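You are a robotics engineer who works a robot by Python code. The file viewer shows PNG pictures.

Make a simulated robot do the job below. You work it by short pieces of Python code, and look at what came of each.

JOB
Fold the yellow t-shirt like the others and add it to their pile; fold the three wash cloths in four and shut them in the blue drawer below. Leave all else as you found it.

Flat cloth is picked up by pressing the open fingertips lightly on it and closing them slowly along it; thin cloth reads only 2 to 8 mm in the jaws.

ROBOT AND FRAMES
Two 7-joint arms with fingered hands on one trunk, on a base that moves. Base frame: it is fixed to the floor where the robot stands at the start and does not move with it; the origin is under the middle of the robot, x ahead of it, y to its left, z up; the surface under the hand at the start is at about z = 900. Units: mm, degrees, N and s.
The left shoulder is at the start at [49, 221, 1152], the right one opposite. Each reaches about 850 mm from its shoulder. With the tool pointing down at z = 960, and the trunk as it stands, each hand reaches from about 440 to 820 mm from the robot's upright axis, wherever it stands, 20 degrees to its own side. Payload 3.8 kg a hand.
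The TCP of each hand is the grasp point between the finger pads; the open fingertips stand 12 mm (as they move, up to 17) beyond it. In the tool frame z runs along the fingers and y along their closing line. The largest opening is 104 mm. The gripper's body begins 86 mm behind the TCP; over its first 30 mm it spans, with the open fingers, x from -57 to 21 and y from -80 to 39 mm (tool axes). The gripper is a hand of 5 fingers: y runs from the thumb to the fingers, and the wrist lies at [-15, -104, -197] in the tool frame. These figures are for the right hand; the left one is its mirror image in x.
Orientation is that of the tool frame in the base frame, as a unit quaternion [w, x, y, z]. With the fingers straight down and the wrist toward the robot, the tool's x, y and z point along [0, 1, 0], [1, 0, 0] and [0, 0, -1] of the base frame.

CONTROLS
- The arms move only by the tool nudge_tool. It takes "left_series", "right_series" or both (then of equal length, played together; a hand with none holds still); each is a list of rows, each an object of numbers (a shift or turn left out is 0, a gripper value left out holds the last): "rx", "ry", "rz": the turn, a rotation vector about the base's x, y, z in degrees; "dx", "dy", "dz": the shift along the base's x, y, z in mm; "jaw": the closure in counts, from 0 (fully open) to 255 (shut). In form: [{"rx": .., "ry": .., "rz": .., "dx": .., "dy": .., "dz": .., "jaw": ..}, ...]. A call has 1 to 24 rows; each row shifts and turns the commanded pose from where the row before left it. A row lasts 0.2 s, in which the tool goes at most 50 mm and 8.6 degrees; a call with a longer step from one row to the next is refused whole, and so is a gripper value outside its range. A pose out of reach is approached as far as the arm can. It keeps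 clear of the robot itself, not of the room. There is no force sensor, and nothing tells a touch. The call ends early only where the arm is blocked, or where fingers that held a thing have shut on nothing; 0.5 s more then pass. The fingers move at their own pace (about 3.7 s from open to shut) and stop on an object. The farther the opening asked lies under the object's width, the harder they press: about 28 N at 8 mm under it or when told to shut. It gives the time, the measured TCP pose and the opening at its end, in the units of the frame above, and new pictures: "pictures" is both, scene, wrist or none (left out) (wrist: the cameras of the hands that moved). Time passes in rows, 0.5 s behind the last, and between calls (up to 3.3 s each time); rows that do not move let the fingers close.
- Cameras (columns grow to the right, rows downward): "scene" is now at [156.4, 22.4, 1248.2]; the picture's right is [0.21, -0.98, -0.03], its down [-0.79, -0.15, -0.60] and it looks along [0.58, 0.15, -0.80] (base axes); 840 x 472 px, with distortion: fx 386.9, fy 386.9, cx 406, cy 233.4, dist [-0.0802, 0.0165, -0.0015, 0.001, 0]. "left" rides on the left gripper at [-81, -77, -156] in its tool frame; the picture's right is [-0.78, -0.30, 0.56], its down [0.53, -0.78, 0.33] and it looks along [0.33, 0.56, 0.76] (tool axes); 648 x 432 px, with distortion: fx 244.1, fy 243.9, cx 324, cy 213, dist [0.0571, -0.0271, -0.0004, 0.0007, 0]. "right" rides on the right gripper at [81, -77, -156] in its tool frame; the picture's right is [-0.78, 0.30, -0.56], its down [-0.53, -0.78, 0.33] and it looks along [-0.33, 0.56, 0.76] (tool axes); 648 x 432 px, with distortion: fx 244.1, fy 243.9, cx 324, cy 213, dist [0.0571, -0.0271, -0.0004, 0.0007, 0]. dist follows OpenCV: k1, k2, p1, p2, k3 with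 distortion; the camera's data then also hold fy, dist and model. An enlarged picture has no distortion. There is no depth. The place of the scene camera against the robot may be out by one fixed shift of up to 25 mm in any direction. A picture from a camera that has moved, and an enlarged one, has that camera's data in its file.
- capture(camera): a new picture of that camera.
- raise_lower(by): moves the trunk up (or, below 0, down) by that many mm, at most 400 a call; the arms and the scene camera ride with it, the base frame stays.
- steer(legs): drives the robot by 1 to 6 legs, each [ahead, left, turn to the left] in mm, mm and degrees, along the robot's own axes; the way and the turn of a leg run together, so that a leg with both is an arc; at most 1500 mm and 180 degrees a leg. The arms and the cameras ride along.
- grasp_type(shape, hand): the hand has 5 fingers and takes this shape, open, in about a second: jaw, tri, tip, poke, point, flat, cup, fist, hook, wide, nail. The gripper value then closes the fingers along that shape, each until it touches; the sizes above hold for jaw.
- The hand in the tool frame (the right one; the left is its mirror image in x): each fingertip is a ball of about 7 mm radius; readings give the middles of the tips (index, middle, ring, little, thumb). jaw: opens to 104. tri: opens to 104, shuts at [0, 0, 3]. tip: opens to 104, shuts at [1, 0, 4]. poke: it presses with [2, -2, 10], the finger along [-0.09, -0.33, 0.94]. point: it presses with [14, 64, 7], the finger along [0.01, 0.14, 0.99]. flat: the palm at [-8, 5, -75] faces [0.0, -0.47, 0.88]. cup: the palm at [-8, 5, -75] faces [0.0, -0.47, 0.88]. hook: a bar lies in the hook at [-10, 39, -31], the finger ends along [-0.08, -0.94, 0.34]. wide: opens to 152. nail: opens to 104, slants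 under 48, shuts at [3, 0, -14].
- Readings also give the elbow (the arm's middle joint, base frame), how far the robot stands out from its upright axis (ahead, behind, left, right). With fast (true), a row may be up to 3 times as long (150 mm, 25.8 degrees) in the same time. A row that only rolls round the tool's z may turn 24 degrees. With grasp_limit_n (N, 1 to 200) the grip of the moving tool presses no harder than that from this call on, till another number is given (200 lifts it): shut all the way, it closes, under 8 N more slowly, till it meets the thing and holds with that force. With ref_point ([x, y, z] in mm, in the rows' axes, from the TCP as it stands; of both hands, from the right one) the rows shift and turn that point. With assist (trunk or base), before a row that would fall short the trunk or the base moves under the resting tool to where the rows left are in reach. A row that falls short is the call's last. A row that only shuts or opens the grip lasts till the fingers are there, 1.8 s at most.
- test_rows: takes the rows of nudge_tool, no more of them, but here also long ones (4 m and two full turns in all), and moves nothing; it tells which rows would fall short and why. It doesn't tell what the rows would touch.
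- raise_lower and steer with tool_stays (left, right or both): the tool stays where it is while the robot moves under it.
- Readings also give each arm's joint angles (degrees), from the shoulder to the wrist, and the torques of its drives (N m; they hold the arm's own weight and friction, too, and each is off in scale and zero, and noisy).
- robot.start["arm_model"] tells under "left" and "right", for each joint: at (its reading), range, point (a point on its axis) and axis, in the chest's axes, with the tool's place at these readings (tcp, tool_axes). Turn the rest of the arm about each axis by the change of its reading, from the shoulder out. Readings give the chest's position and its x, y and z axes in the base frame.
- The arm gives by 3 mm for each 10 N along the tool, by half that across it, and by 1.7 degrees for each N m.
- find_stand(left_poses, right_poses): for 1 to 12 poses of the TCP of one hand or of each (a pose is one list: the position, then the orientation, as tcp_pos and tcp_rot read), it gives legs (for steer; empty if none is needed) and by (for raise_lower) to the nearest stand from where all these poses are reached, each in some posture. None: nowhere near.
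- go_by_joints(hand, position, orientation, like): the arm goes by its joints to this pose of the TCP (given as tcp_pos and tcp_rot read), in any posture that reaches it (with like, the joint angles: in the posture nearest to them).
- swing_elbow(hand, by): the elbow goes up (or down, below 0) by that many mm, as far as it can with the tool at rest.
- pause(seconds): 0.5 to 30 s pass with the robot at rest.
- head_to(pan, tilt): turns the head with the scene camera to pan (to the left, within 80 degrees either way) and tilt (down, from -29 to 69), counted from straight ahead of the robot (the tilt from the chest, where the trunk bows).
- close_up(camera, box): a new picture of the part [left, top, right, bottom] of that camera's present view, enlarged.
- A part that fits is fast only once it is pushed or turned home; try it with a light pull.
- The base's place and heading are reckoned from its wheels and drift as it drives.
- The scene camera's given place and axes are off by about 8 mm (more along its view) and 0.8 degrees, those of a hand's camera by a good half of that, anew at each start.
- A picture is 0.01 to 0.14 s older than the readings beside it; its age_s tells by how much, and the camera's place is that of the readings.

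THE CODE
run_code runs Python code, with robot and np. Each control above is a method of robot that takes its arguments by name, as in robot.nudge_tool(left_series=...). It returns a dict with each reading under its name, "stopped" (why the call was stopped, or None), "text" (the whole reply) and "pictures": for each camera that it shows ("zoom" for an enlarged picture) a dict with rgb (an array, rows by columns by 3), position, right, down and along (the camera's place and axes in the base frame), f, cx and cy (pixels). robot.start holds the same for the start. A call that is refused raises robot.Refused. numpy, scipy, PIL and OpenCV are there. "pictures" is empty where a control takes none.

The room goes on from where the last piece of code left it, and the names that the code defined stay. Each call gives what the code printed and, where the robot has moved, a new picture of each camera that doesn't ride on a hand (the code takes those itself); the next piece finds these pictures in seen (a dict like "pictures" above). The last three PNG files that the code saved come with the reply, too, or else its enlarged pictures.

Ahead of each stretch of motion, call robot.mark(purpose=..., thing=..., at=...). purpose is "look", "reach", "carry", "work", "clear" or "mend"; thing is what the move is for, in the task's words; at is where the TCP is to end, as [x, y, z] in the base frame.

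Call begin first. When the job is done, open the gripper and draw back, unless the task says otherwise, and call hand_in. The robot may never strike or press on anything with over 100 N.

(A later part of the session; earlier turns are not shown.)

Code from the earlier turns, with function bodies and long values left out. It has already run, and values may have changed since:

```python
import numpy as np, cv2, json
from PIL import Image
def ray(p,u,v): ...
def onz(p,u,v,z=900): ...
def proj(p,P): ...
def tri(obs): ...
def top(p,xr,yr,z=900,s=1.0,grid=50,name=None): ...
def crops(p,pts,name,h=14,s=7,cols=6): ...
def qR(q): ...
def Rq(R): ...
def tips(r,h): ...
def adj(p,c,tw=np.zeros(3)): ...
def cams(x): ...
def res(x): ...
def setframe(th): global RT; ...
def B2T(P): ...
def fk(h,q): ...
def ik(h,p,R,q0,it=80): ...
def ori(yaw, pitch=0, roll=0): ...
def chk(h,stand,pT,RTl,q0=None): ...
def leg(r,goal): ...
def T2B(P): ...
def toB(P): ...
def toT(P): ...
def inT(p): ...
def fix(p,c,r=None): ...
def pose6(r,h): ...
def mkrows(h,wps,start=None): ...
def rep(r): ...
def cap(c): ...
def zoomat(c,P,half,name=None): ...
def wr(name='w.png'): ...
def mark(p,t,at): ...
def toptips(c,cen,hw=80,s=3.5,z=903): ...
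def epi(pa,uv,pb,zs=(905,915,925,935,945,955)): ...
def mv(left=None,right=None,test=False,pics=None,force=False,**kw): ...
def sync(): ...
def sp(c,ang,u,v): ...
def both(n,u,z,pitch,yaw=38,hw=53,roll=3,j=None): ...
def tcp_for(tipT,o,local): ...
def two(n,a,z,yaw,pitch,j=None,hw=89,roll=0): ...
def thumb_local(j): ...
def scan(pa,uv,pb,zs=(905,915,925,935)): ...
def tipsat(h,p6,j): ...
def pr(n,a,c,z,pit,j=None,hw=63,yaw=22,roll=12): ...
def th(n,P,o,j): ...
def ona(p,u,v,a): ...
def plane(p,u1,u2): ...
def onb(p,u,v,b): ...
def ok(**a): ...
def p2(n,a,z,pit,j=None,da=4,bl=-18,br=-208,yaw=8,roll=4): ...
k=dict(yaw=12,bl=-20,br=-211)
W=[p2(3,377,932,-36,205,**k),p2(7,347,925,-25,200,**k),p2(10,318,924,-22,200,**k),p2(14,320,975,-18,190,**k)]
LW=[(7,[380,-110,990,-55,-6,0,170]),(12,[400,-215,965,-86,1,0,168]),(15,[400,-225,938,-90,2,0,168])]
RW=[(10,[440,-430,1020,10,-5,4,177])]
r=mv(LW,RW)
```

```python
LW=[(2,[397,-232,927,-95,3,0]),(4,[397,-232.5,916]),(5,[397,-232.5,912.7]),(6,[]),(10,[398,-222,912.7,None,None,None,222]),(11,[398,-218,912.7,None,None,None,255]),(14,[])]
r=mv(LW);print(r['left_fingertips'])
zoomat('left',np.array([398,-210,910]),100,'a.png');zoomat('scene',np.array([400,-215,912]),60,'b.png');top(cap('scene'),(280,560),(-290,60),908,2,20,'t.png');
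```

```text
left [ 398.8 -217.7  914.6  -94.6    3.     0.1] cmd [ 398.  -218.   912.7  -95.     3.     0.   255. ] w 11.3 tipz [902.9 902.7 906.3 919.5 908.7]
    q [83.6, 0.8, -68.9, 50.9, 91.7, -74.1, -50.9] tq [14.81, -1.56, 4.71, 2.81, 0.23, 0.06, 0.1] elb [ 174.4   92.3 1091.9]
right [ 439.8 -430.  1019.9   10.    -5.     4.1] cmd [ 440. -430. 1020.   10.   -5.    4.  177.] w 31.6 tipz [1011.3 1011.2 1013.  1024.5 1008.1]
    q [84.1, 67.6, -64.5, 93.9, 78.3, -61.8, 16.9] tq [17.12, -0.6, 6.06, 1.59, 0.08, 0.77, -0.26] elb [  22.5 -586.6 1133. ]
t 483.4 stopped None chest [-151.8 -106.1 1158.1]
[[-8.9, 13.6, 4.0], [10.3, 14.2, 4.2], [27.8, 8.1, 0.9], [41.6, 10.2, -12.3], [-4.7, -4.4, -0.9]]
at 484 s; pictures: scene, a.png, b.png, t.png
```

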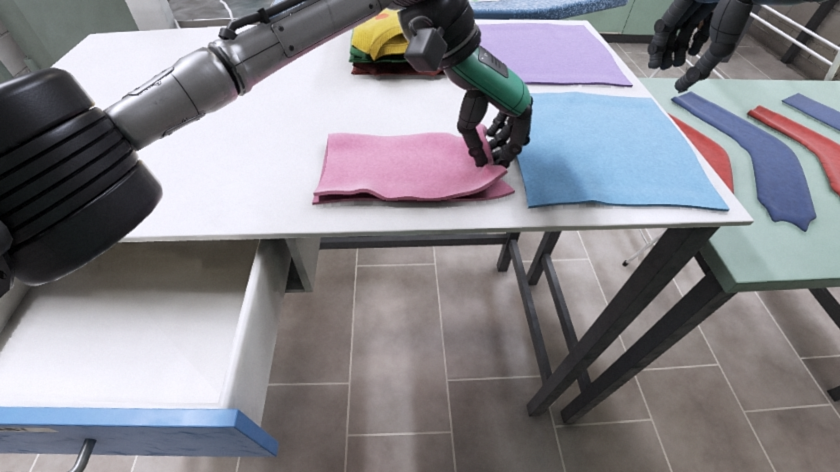

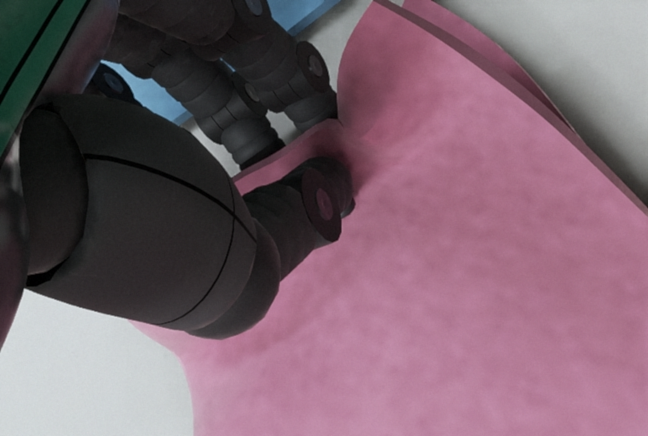

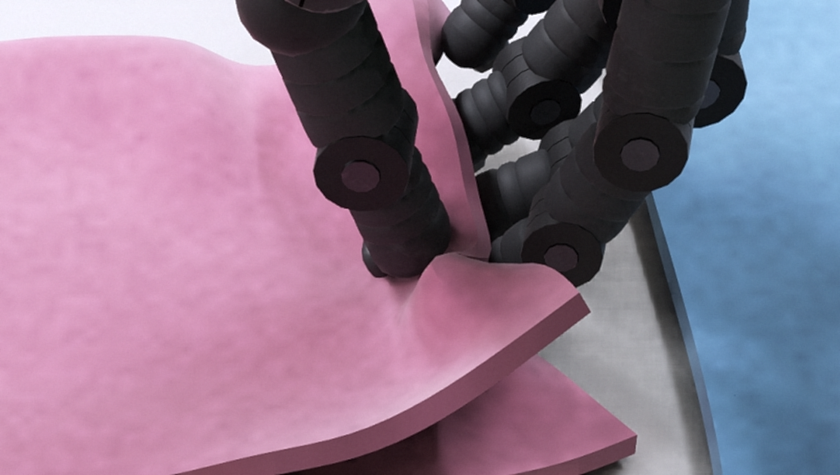

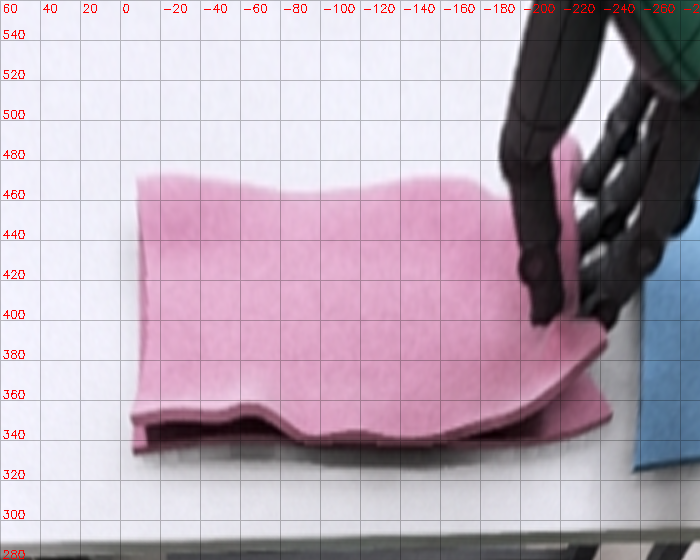

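```python
LW=[(3,[398,-212,942,-94,-3,0]),(7,[398,-172,980,-92,-16,0]),(11,[398,-115,988,-90,-30,0]),(16,[398,-58,942,-90,-42,0])]
mark('work','pink wash cloth',LW[-1][1])
r=mv(LW);print(r['left_fingertips'])
zoomat('left',np.array([398,-60,920]),130,'a.png');zoomat('scene',np.array([400,-75,920]),80,'b.png');top(cap('scene'),(280,560),(-290,60),908,2,20,'t.png');
```

```text
left [398.1 -56.9 942.  -90.2 -42.1  -0. ] cmd [398. -58. 942. -90. -42.   0. 255.] w 2.7 tipz [940.9 938.2 937.3 946.3 933.3]
    q [55.6, 29.8, -39.3, 69.3, 123.2, -72.3, -78.3] tq [15.44, 1.22, 6.44, 4.91, 1.12, 0.29, 0.1] elb [ 97.6 243.7 995. ]
right [ 440.  -429.9 1019.9   10.    -5.     4.1] cmd [ 440. -430. 1020.   10.   -5.    4.  177.] w 31.6 tipz [1011.3 1011.2 1013.  1024.5 1008.1]
    q [84.0, 67.6, -64.5, 93.9, 78.2, -61.7, 16.9] tq [17.2, -0.87, 6.01, 1.66, 0.08, 0.74, -0.28] elb [  22.7 -586.5 1134. ]
t 487.4 stopped None chest [-151.6 -105.9 1158.8]
[[-4.7, 14.8, 5.4], [11.4, 10.8, 5.5], [27.1, 2.9, -0.5], [42.7, 4.4, -11.3], [-5.1, -1.9, 0.6]]
at 487 s; pictures: scene, a.png, b.png, t.png
```

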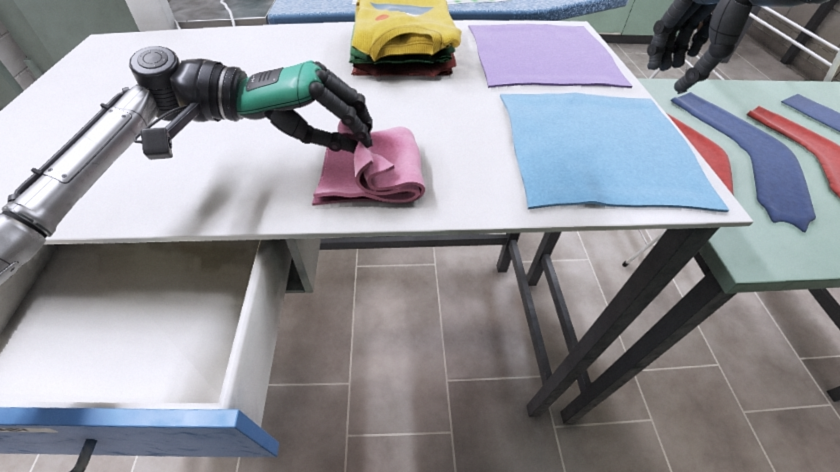

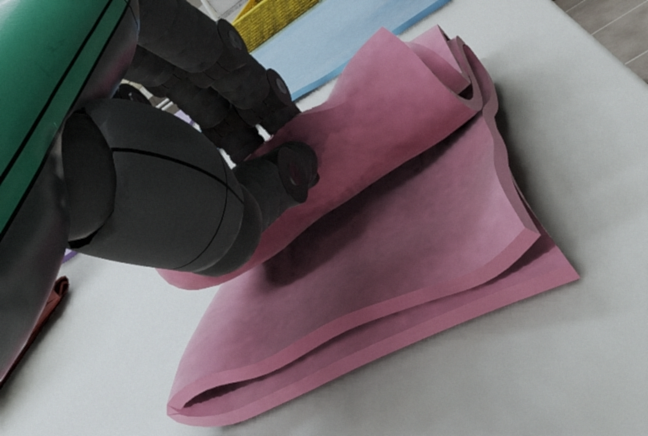

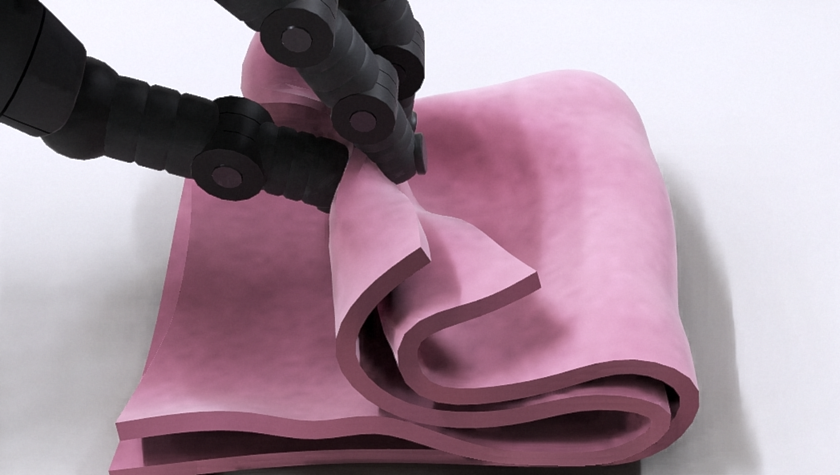

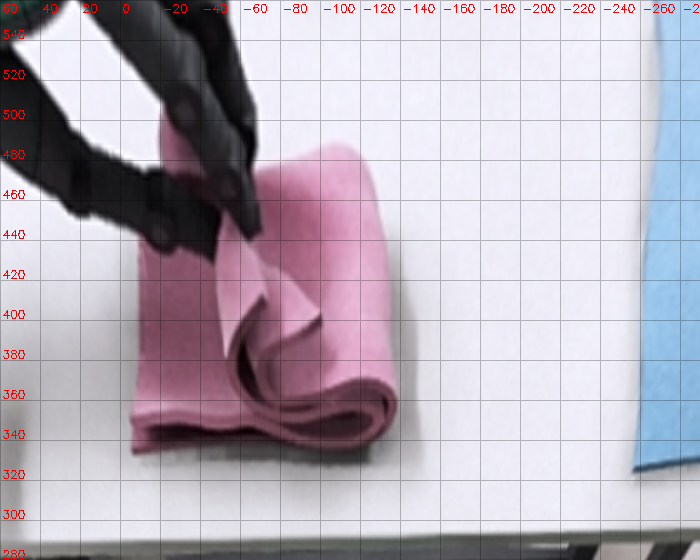

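```python
LW=[(3,[394,-50,938,-90,-36,0,205]),(7,[386,-20,930,-90,-25,0,200]),(10,[383,10,929,-90,-22,0,200]),(13,[390,28,950,-90,-18,0,170])]
mark('clear','pink wash cloth',LW[-1][1])
r=mv(LW)
zoomat('left',np.array([398,-60,915]),130,'a.png');zoomat('scene',np.array([400,-65,920]),80,'b.png');top(cap('scene'),(280,560),(-290,60),912,2,20,'t.png');
```

```text
left [390.4  29.6 950.  -89.7 -18.2   0. ] cmd [390.  28. 950. -90. -18.   0. 170.] w 33.5 tipz [947.  946.7 950.7 962.8 932.6]
    q [65.4, 41.1, -46.5, 76.3, 111.6, -79.3, -66.0] tq [14.39, 2.58, 7.57, 3.46, 0.96, 0.52, 0.12] elb [  96.2  290.6 1046. ]
right [ 440.  -429.9 1019.9   10.    -5.     4.1] cmd [ 440. -430. 1020.   10.   -5.    4.  177.] w 31.6 tipz [1011.3 1011.2 1013.  1024.5 1008.1]
    q [84.0, 67.6, -64.5, 93.9, 78.2, -61.7, 16.9] tq [17.27, -0.76, 6.03, 1.59, 0.11, 0.74, -0.3] elb [  22.7 -586.5 1134. ]
t 490.4 stopped None chest [-151.7 -106.1 1158.8]
at 490 s; pictures: scene, a.png, b.png, t.png
```

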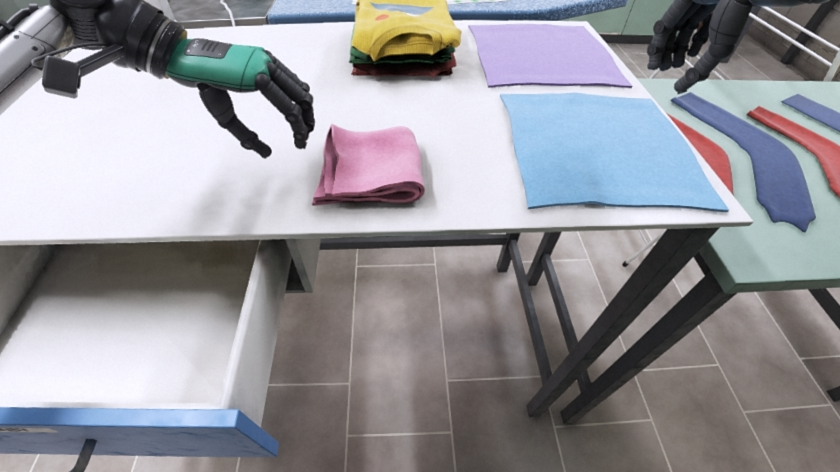

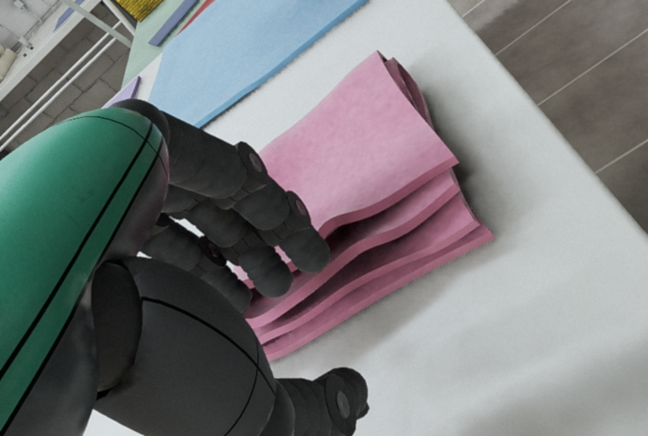

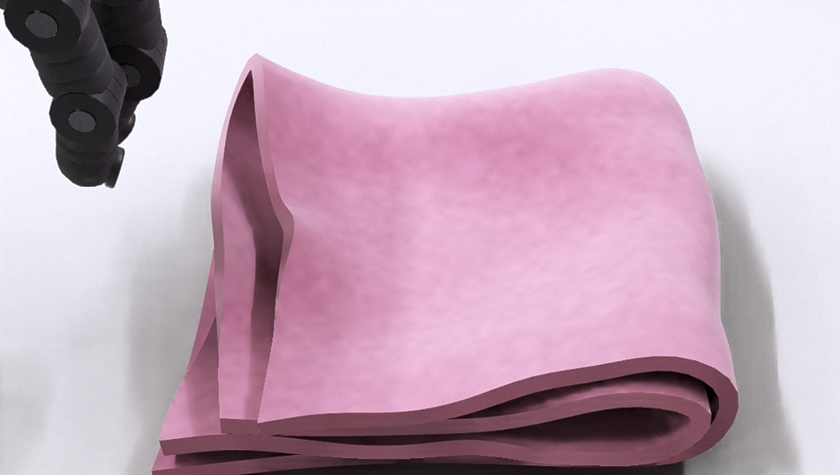

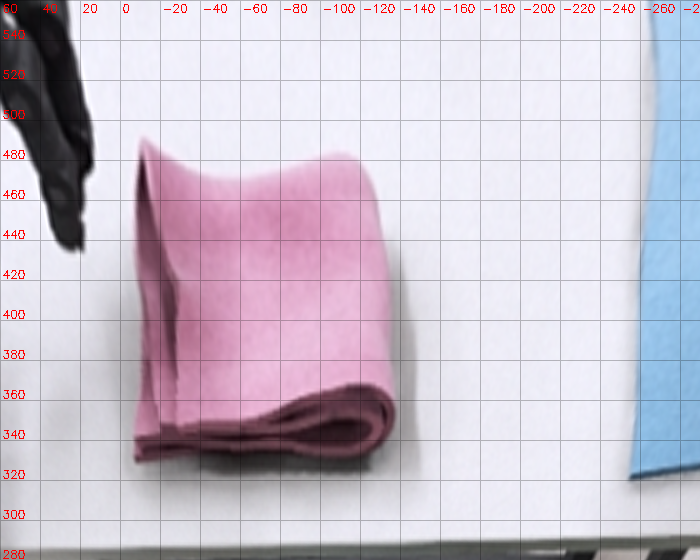

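```python
mark('reach','pink wash cloth',[398,-48,913])
LW=[th(3,(398,12,945),(-90,-14,0),128),th(5,(398,4,925),(-90,-12,0),125),th(7,(398,4,907.8),(-90,-12,0),125),(8,[]),th(12,(398,-19,908.3),(-90,-17,0),180),th(15,(398,-36,909),(-90,-24,0),222),th(16,(398,-42,909.5),(-90,-25,0),255),(19,[])]
r=mv(LW);print(r['left_fingertips'])
zoomat('left',np.array([398,-50,912]),130,'a.png');zoomat('scene',np.array([400,-65,920]),80,'b.png');
```

```text
left [398.5 -45.5 918.1 -90.  -25.    0.2] cmd [398.  -47.1 915.2 -90.  -25.    0.  255. ] w 8.1 tipz [912.6 912.9 914.4 926.3 910.6]
    q [62.0, 32.4, -47.3, 72.4, 111.6, -72.1, -69.1] tq [12.58, 1.26, 5.0, 3.54, 0.26, 0.17, 0.02] elb [ 108.6  253.6 1018. ]
right [ 439.5 -429.9 1020.2   10.    -5.     4.1] cmd [ 440. -430. 1020.   10.   -5.    4.  177.] w 31.6 tipz [1011.6 1011.5 1013.3 1024.8 1008.4]
    q [84.1, 67.6, -64.5, 93.9, 78.3, -61.8, 16.9] tq [17.47, -0.88, 5.74, 1.96, 0.1, 0.74, -0.28] elb [  22.5 -586.5 1132.9]
t 494.7 stopped None chest [-152.2 -105.9 1158.3]
[[-8.9, 15.1, 5.4], [11.5, 13.2, 4.2], [27.7, 9.9, 1.1], [41.3, 10.1, -11.9], [-3.3, -2.2, -0.5]]
at 496 s; pictures: scene, a.png, b.png
```

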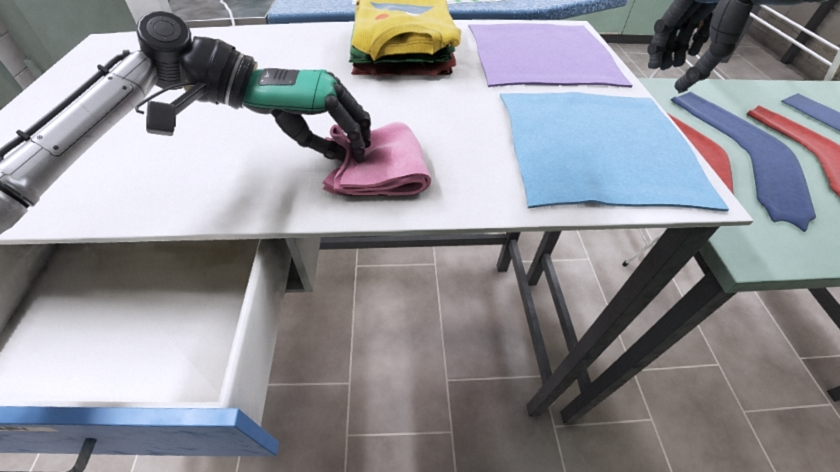

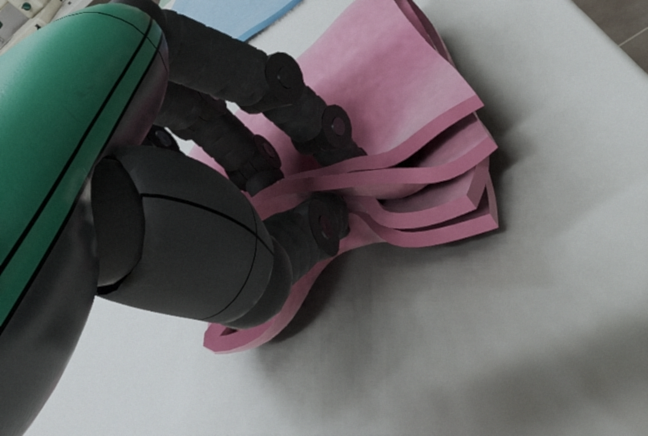

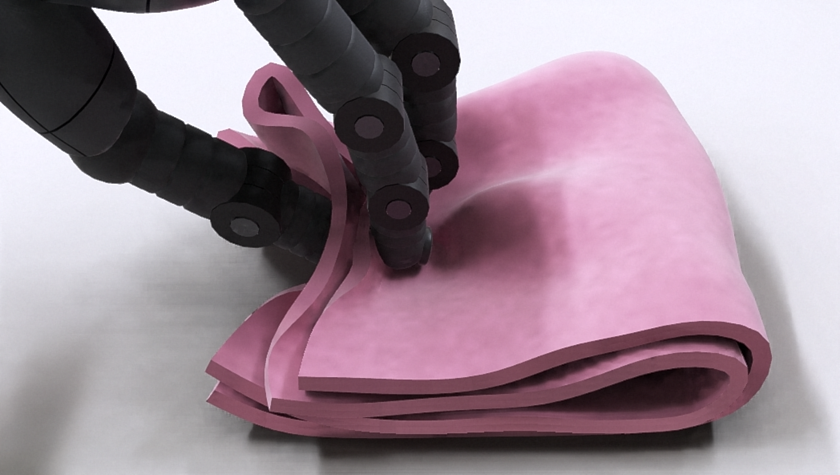

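```python
mark('carry','pink wash cloth',[200,190,800])
r=mv([(4,[398,-52,946,-90,-25,0])]);print(r['left_fingertips'])
zoomat('left',np.array([398,-50,925]),130,'a.png');zoomat('scene',np.array([400,-65,925]),80,'b.png');
```

```text
left [398.6 -50.5 945.7 -90.  -24.8  -0.1] cmd [398. -52. 946. -90. -25.   0. 255.] w 2.7 tipz [939.5 939.5 939.8 951.8 938.9]
    q [64.2, 32.4, -46.8, 74.2, 111.2, -73.1, -65.2] tq [15.3, 0.42, 7.35, 4.13, 1.03, 0.57, 0.06] elb [ 114.   253.4 1026.9]
right [ 440.  -429.9 1020.    10.    -5.     4.1] cmd [ 440. -430. 1020.   10.   -5.    4.  177.] w 31.6 tipz [1011.4 1011.3 1013.1 1024.6 1008.2]
    q [84.2, 67.6, -64.5, 94.0, 78.3, -61.8, 16.9] tq [17.15, -0.83, 5.66, 1.49, 0.13, 0.8, -0.29] elb [  22.5 -586.5 1132.9]
t 497.0 stopped None chest [-151.5 -106.1 1158. ]
[[-9.9, 12.9, 5.1], [12.2, 11.1, 4.2], [27.9, 4.7, 0.9], [42.3, 6.3, -11.6], [-1.3, 0.1, -0.2]]
at 497 s; pictures: scene, a.png, b.png
```

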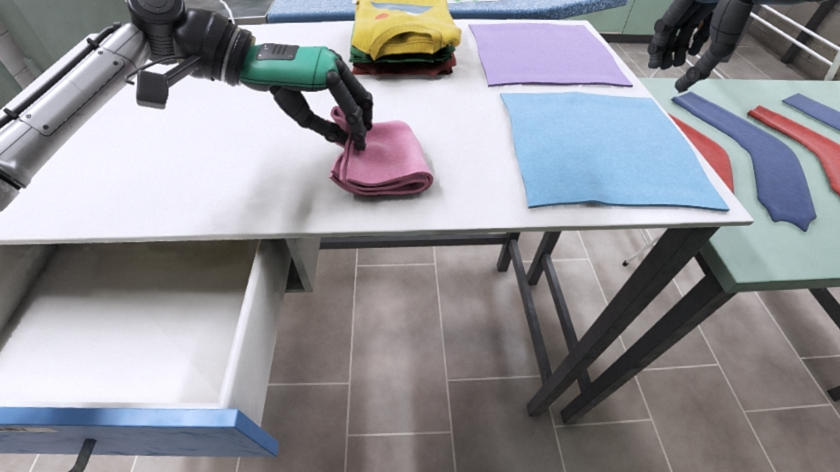

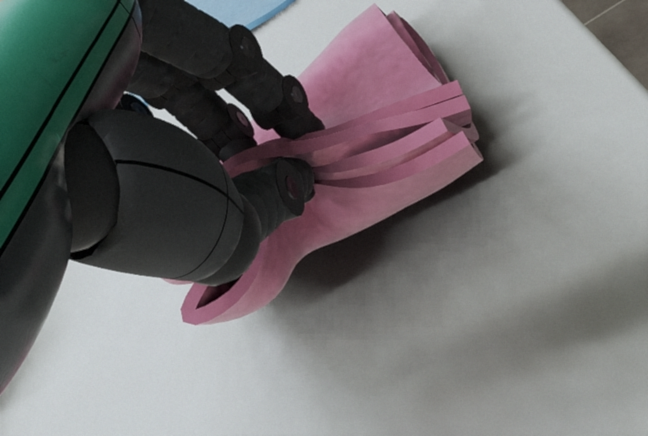

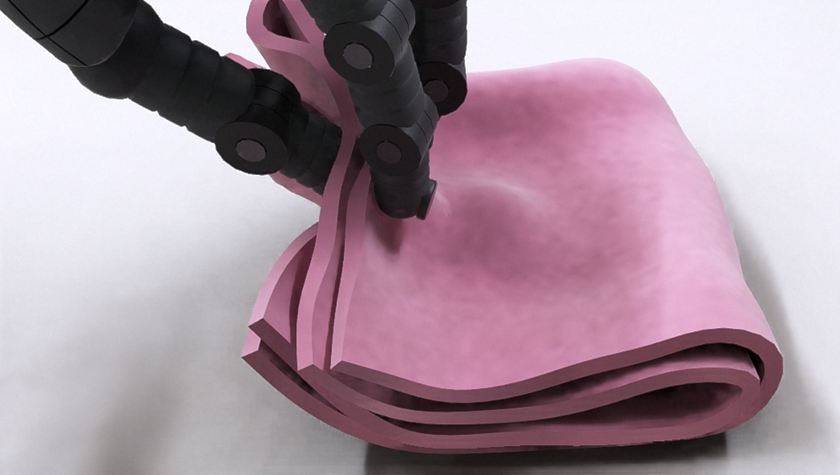

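```python
r=mv([(5,[398,-75,1000,-90,-22,0]),(9,[395,-60,1035,-90,-20,0])]);print(r['left_fingertips'])
zoomat('left',np.array([395,-65,990]),150,'a.png');zoomat('scene',np.array([395,-70,990]),90,'b.png');
```

```text
left [ 394.6  -58.7 1035.2  -89.9  -20.2   -0.1] cmd [ 395.  -60. 1035.  -90.  -20.    0.  255.] w 2.7 tipz [1027.9 1028.1 1028.4 1041.  1028.4]
    q [75.2, 32.0, -48.3, 77.0, 109.4, -77.7, -52.9] tq [16.16, 0.53, 7.29, 2.96, 0.94, 0.65, 0.11] elb [ 134.6  250.6 1073. ]
right [ 440.  -429.8 1020.    10.    -5.     4.1] cmd [ 440. -430. 1020.   10.   -5.    4.  177.] w 31.6 tipz [1011.4 1011.3 1013.1 1024.6 1008.2]
    q [84.0, 67.6, -64.5, 93.9, 78.2, -61.7, 16.9] tq [17.01, -0.35, 5.82, 1.53, 0.12, 0.69, -0.27] elb [  22.7 -586.6 1133.9]
t 499.1 stopped None chest [-151.9 -106.1 1158.8]
[[-9.9, 12.9, 5.1], [12.2, 11.1, 4.2], [27.4, 3.8, 1.2], [42.3, 4.6, -12.0], [-1.3, 0.1, -0.2]]
at 500 s; pictures: scene, a.png, b.png
```

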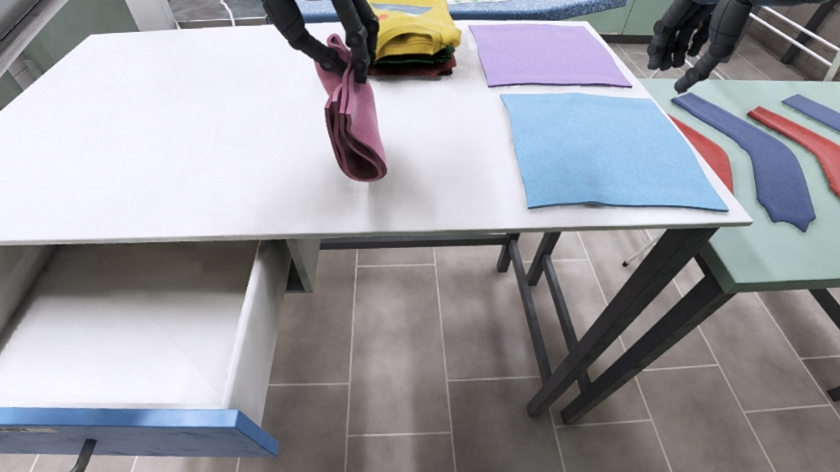

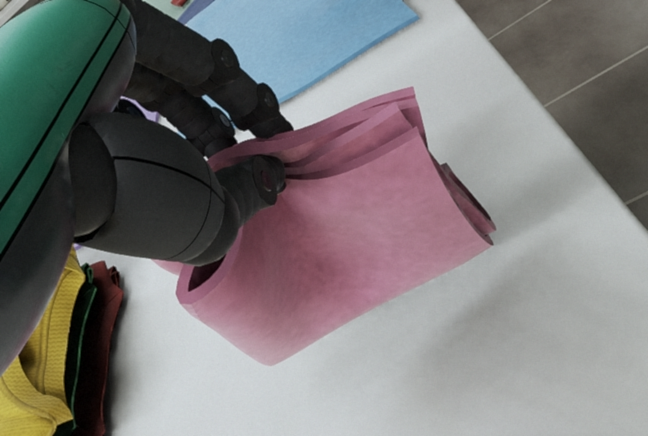

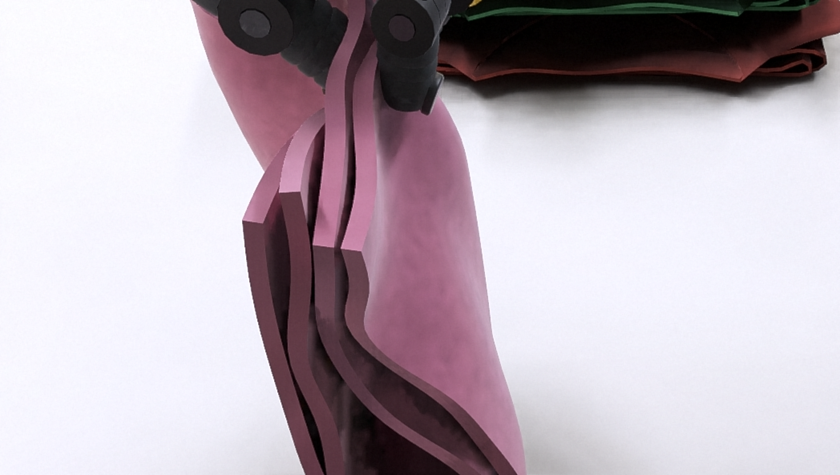

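```python
r=mv([(12,[210,120,1010,-90,-15,0])])
S=cap('scene');Lc=cap('left');Image.fromarray(cv2.resize(Lc['rgb'],None,fx=2,fy=2)).save('a.png')
zs=zoomat('scene',np.array([220,200,800]),190,'b.png')
```

```text
left [ 210.   120.8 1010.3  -89.9  -15.1    0. ] cmd [ 210.  120. 1010.  -90.  -15.    0.  255.] w 2.7 tipz [1001.7 1002.1 1003.1 1016.1 1003.5]
    q [43.2, 87.5, -31.0, 117.8, 137.1, -70.6, -67.1] tq [7.64, 6.99, 7.85, -0.02, 0.87, 0.35, 0.07] elb [ -75.3  406.7 1144.8]
right [ 439.9 -430.  1019.9   10.    -5.     4.1] cmd [ 440. -430. 1020.   10.   -5.    4.  177.] w 31.6 tipz [1011.3 1011.2 1013.  1024.5 1008.1]
    q [84.1, 67.6, -64.5, 93.9, 78.3, -61.7, 16.9] tq [17.51, -0.85, 5.91, 1.64, 0.12, 0.67, -0.25] elb [  22.7 -586.6 1133.9]
t 502.9 stopped None chest [-151.7 -105.9 1158.2]
at 504 s; pictures: scene, a.png, b.png
```

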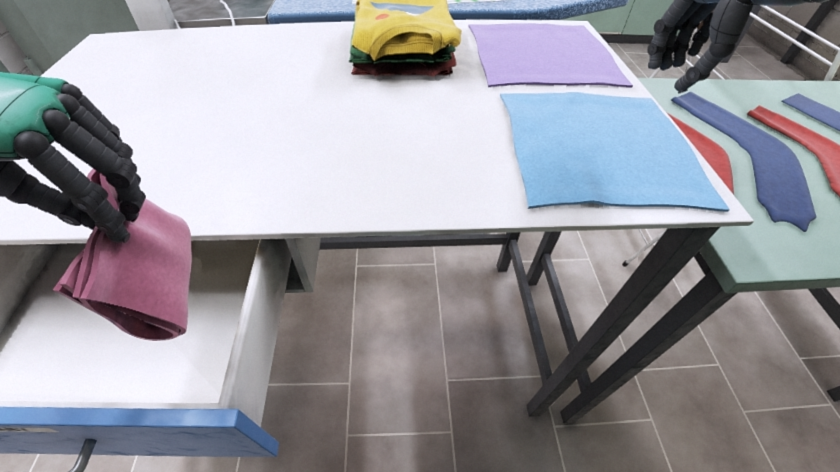

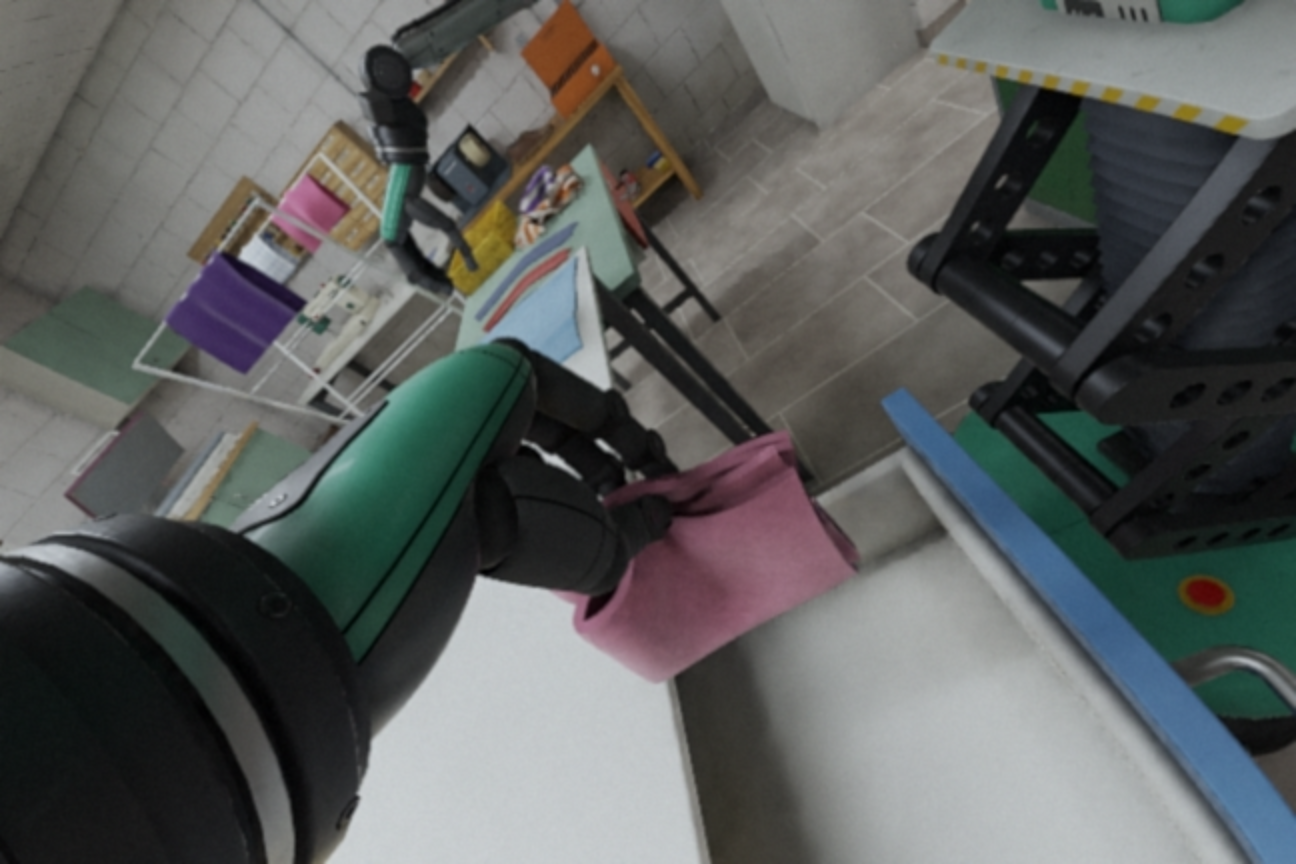

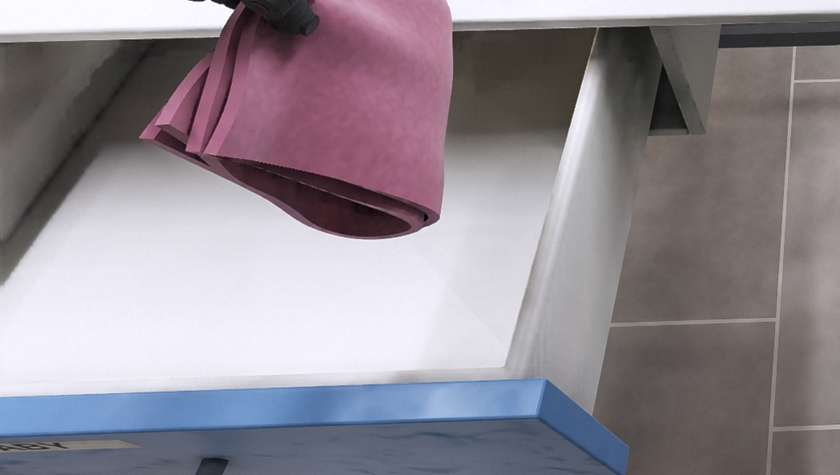

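```python
print('panel inner',tri([(zs,545,379),(Lc,441,201)]),'outer',tri([(zs,537,417),(Lc,452.5,194)]))
Cw=tri([(zs,505,367),(Lc,450,231)]);print('wall top inner',Cw)
print('floor corner',ona(Lc,474,267.5,Cw[0][0]),onb(Lc,474,267.5,Cw[0][1]))
for z in (765,775,785): print(z,'left floor edge',onz(zs,152,42,z).round(),onz(zs,10,265,z).round(),'right floor edge',onz(Lc,430,284,z).round())
print('packet corners',tri([(zs,140,137),(Lc,394,216)]),tri([(zs,400,232),(Lc,429,283)]))
```

```text
panel inner (array([108.4,  29.9, 889.1]), [0.8, 0.8]) outer (array([ 94. ,  29.2, 888.9]), [1.1, 1.1])
wall top inner (array([119.7,  58.2, 867.1]), [0.7, 0.7])
floor corner [119.7  49.7 740.8] [119.9  58.2 758.5]
765 left floor edge [388. 451. 765.] [213. 432. 765.] right floor edge [185.  56. 765.]
775 left floor edge [380. 439. 775.] [208. 420. 775.] right floor edge [183.  61. 775.]
785 left floor edge [372. 427. 785.] [204. 408. 785.] right floor edge [182.  66. 785.]
packet corners (array([ 147. ,  125.4, 1016.1]), [1.5, 1.5]) (array([169.6, 114.8, 890.3]), [4.0, 4.0])
at 504 s; pictures: none, as the robot has not moved
```

```python
LW=[(4,[203,98,945,-92,-14,0]),(8,[203,94,878,-93,-14,0]),(12,[204,124,840,-94,-16,0]),(17,[205,160,794,-95,-19,0])]
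mark('carry','pink wash cloth',LW[-1][1])
r=mv(LW)
Lc=cap('left');zoomat('left',np.array([205,130,785]),150,'a.png');zs=zoomat('scene',np.array([220,160,800]),130,'b.png')
```

```text
left [205.3 159.8 796.5 -95.1 -19.1   0.2] cmd [205. 160. 794. -95. -19.   0. 255.] w 2.7 tipz [788.9 789.2 790.2 802.5 789.7]
    q [27.2, 75.7, -43.8, 97.9, 133.1, -67.4, -100.8] tq [5.76, 9.92, 5.77, 0.85, -0.2, 0.17, 0.06] elb [ -61.4  392.9 1074. ]
right [ 439.5 -430.7 1019.7   10.    -4.9    4.2] cmd [ 440. -430. 1020.   10.   -5.    4.  177.] w 31.6 tipz [1011.1 1010.9 1012.7 1024.2 1007.9]
    q [84.1, 67.6, -64.5, 93.9, 78.2, -61.7, 16.9] tq [16.94, -0.67, 5.89, 1.27, 0.07, 0.76, -0.26] elb [  22.7 -586.6 1133.9]
t 507.6 stopped None chest [-152.1 -106.6 1158.4]
at 508 s; pictures: scene, a.png, b.png
```

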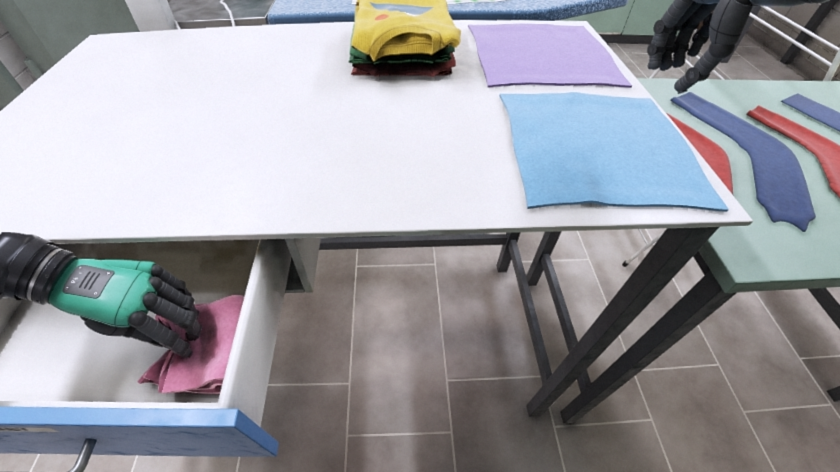

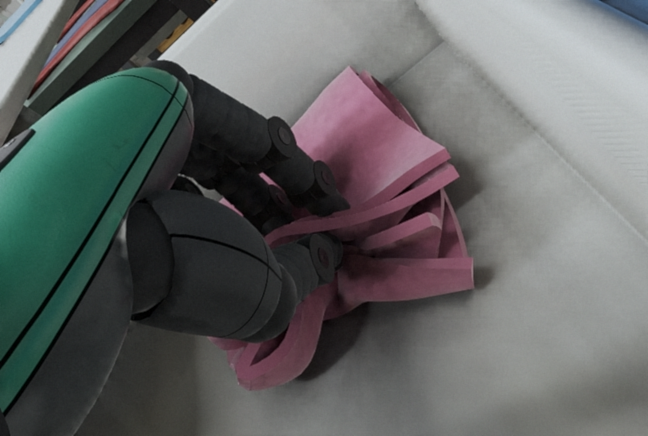

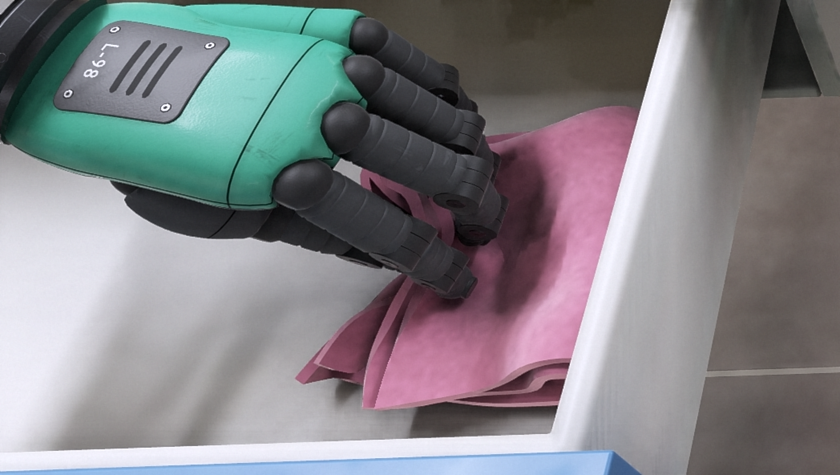

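```python
mark('clear','pink wash cloth',[330,120,1000])
LW=[(1,[204,161,801,-95,-17,0,230]),(3,[204,167,802,-95,-16,0,200]),(8,[203,212,803,-95,-15,0,195]),(13,[205,215,900,-88,-12,0,185]),(17,[240,190,975,-65,-10,0,177]),(24,[400,60,1010,-25,-6,-2,177])]
r=mv(LW)
zs=zoomat('scene',np.array([210,150,790]),110,'b.png')
```

```text
left [ 400.    60.6 1009.8  -24.9   -5.8   -1.9] cmd [ 400.   60. 1010.  -25.   -6.   -2.  177.] w 32.1 tipz [1001.  1001.1 1004.8 1015.9  997.1]
    q [60.6, 47.5, -36.9, 108.5, 59.8, -77.6, 18.7] tq [12.37, 3.49, 7.93, 3.27, -0.12, 1.0, 0.04] elb [  70.2  318.8 1045. ]
right [ 440.1 -430.  1019.6   10.    -4.9    4.2] cmd [ 440. -430. 1020.   10.   -5.    4.  177.] w 31.6 tipz [1011.  1010.8 1012.6 1024.1 1007.8]
    q [85.0, 67.7, -65.7, 93.9, 78.5, -61.4, 17.0] tq [16.61, -0.59, 5.77, 1.44, 0.15, 0.75, -0.28] elb [  22.6 -586.6 1136.2]
t 513.1 stopped None chest [-151.6 -105.9 1158.6]
at 513 s; pictures: scene, b.png
```

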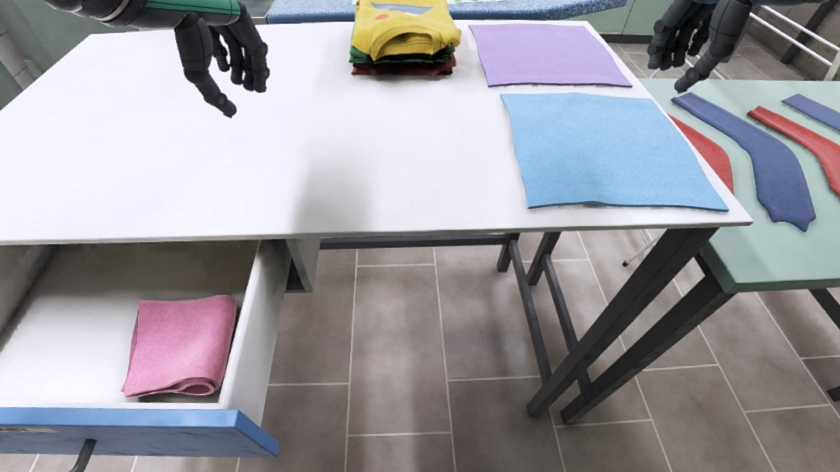

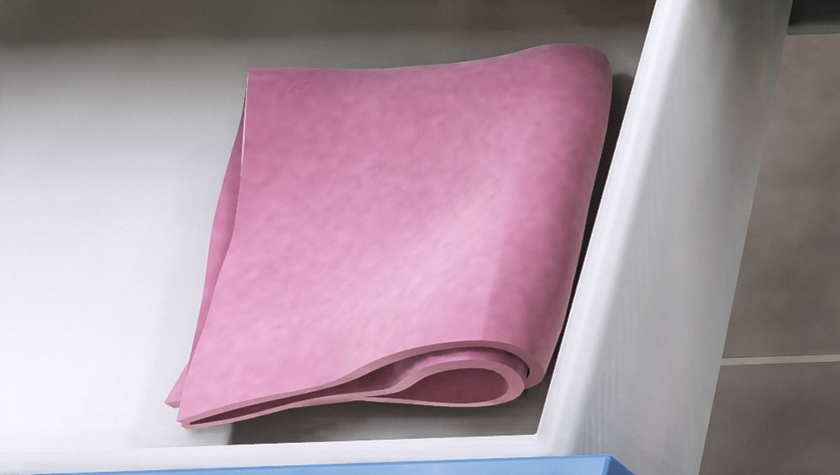

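```python
print('pink',[onz(zs,*uv,z).round().tolist() for uv,z in (((180,423),780),((248,70),790),((610,60),795),((543,372),790))])
S=cap('scene');print('blue',[onz(S,*uv,905)[:2].round().tolist() for uv in ((502,95),(651,98),(729,209),(528,206))])
mark('reach','blue wash cloth',[455,-305,915])
RW=[(8,[455,-312,960,2,0,2,90]),(12,[455,-305,922,2,0,2,40]),(14,[455,-305,914.8,2,0,2,40])]
LW=[(14,[480,190,1000,-15,-3,-3,177])]
r=mv(LW,RW)
mark('carry','blue wash cloth',[455,-30,915])
r=mv(right=[(13,[455,-30,914.8])])
top(cap('scene'),(280,640),(-340,60),905,2,20,'t.png');
```

```text
pink [[150.0, 215.0, 780.0], [273.0, 244.0, 790.0], [273.0, 107.0, 795.0], [161.0, 99.0, 790.0]]
blue [[577.0, -271.0], [574.0, -518.0], [324.0, -508.0], [331.0, -259.0]]
left [480.7 190.9 999.6 -15.1  -3.   -3. ] cmd [ 480.  190. 1000.  -15.   -3.   -3.  177.] w 32.1 tipz [ 989.9  989.5  993.  1003.6  988. ]
    q [66.0, 46.5, -34.6, 81.9, 62.3, -75.3, 4.1] tq [14.7, 3.03, 6.85, 4.09, 0.09, 0.99, 0.13] elb [  81.9  315.9 1062. ]
right [ 455.  -304.6  916.5    2.1    0.     2.1] cmd [ 455.  -305.   914.8    2.     0.     2.    40. ] w 88.3 tipz [905.6 905.7 907.1 923.9 905.7]
    q [80.4, 49.8, -73.9, 94.3, 55.1, -64.7, 46.0] tq [17.41, -1.17, 4.73, 2.67, 0.04, 0.35, -0.26] elb [  91.3 -531.5 1099.1]
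t 516.3 stopped None chest [-152.2 -105.9 1158.7]
left [480.7 190.7 999.9 -15.1  -3.   -3. ] cmd [ 480.  190. 1000.  -15.   -3.   -3.  177.] w 32.1 tipz [ 990.2  989.8  993.3 1003.9  988.3]
    q [66.1, 46.5, -34.6, 82.0, 62.2, -75.3, 4.2] tq [14.4, 3.55, 7.22, 4.24, 0.11, 0.88, 0.12] elb [  81.9  315.9 1062. ]
right [455.2 -29.8 916.2   2.1  -0.2   2.1] cmd [455.  -30.  914.8   2.    0.    2.   40. ] w 88.3 tipz [905.5 905.6 907.  923.9 905.2]
    q [85.2, 7.0, -79.4, 71.4, 43.2, -75.0, 64.4] tq [20.36, -2.77, 4.35, 3.19, 0.05, 0.46, -0.21] elb [ 175.7 -333.7 1094.9]
t 519.3 stopped None chest [-152.  -106.  1158.4]
at 519 s; pictures: scene, t.png
```

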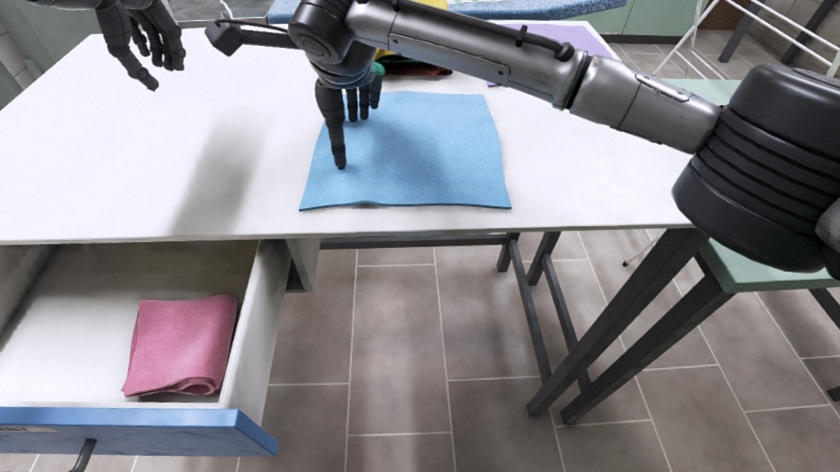

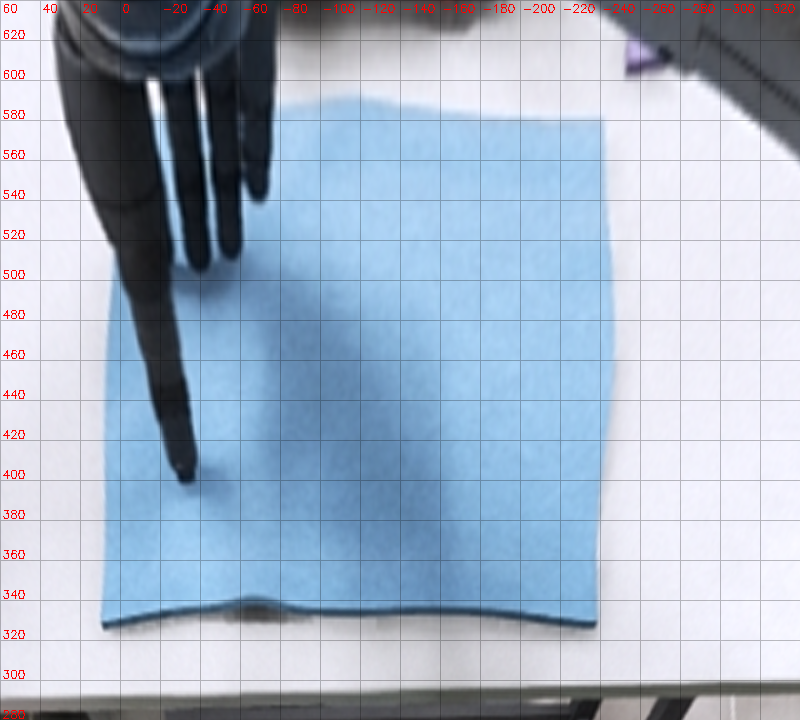

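```python
mark('reach','blue wash cloth',[563,-26,912])
RW=[(2,[457,-33,940,2,0,2,65]),(9,[550,-195,955,7,1,4,160]),(13,[568,-212,930,8,2,4,177])]
LW=[(2,[]),(10,[550,5,958,-9,0,-4,177]),(13,[565,-26,930,-8,2,-4,177])]
r=mv(LW,RW,quiet=True)
Image.fromarray(np.hstack([toptips('left',(560,-25),hw=70,s=4,z=905),toptips('right',(562,-205),hw=70,s=4,z=905)])).save('c.png')
```

```text
at 522 s; pictures: scene, c.png
```

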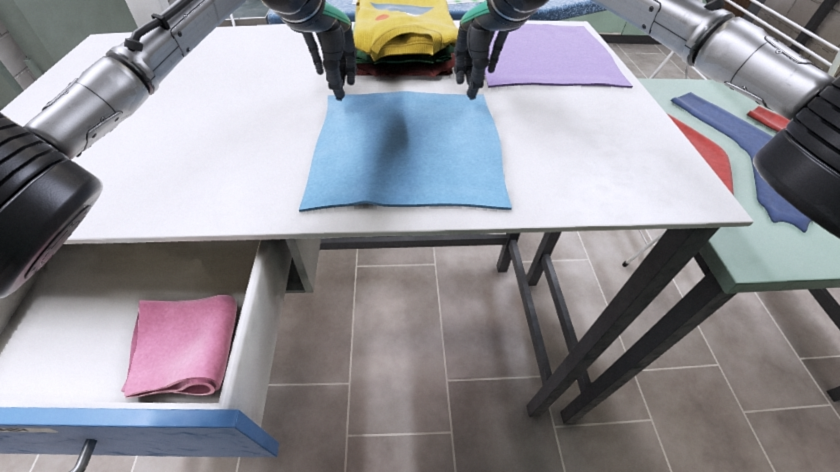

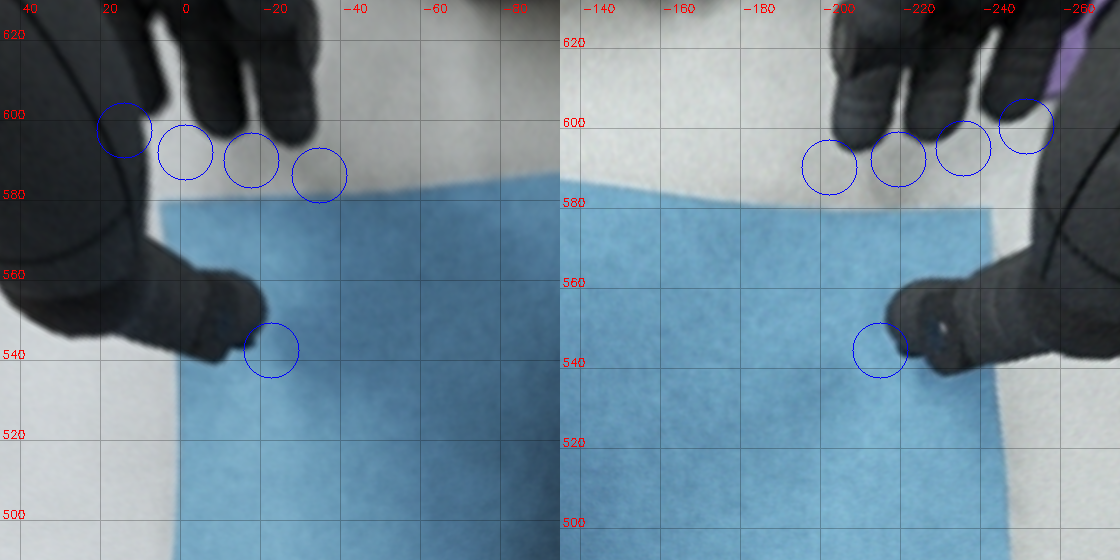

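```python
LW=[(3,[570,-28,916]),(4,[570,-28,912.7]),(5,[]),(9,[561,-26.7,912.7,None,None,None,222]),(10,[557,-26,912.7,None,None,None,255]),(13,[])]
RW=[(3,[569,-212,917]),(4,[569,-212,913.4]),(5,[]),(9,[560,-213.3,913.4,None,None,None,222]),(10,[556,-214,913.4,None,None,None,255]),(13,[])]
r=mv(LW,RW);print(r['left_fingertips'],r['right_fingertips'])
a=zoomat('left',np.array([557,-33,910]),80);b=zoomat('right',np.array([556,-206,910]),80)
Image.fromarray(np.hstack([a['rgb'],b['rgb']])).save('c.png');top(cap('scene'),(280,640),(-290,60),905,2,20,'t.png');
```

```text
left [557.3 -26.6 914.   -8.1   1.9  -3.9] cmd [557.  -26.  912.7  -8.    2.   -4.  255. ] w 6.2 tipz [902.7 903.2 904.4 916.2 908.4]
    q [76.6, 10.6, -49.7, 50.1, 41.4, -67.2, 22.0] tq [16.37, 0.87, 3.99, 3.63, -0.58, 0.13, -0.05] elb [ 165.7  147.  1067. ]
right [ 555.  -213.2  914.2    7.8    1.9    4.3] cmd [ 556.  -214.   913.4    8.     2.     4.   255. ] w 7.6 tipz [903.4 903.  904.8 916.5 908.1]
    q [84.4, 19.8, -70.3, 53.5, 59.7, -60.8, 27.0] tq [23.34, -1.14, 3.33, 2.2, -0.3, 0.12, -0.45] elb [ 166.1 -399.8 1098.1]
t 525.7 stopped None chest [-152.5 -105.9 1159. ]
[[-6.0, 14.3, 4.3], [12.1, 9.7, 2.7], [28.4, 5.7, 0.5], [41.5, 7.0, -12.3], [0.3, -0.6, -1.4]] [[2.5, 14.5, 3.5], [-10.9, 10.7, 3.0], [-26.8, 7.6, 0.2], [-43.2, 8.6, -12.8], [-1.1, -1.8, -0.9]]
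at 526 s; pictures: scene, c.png, t.png
```

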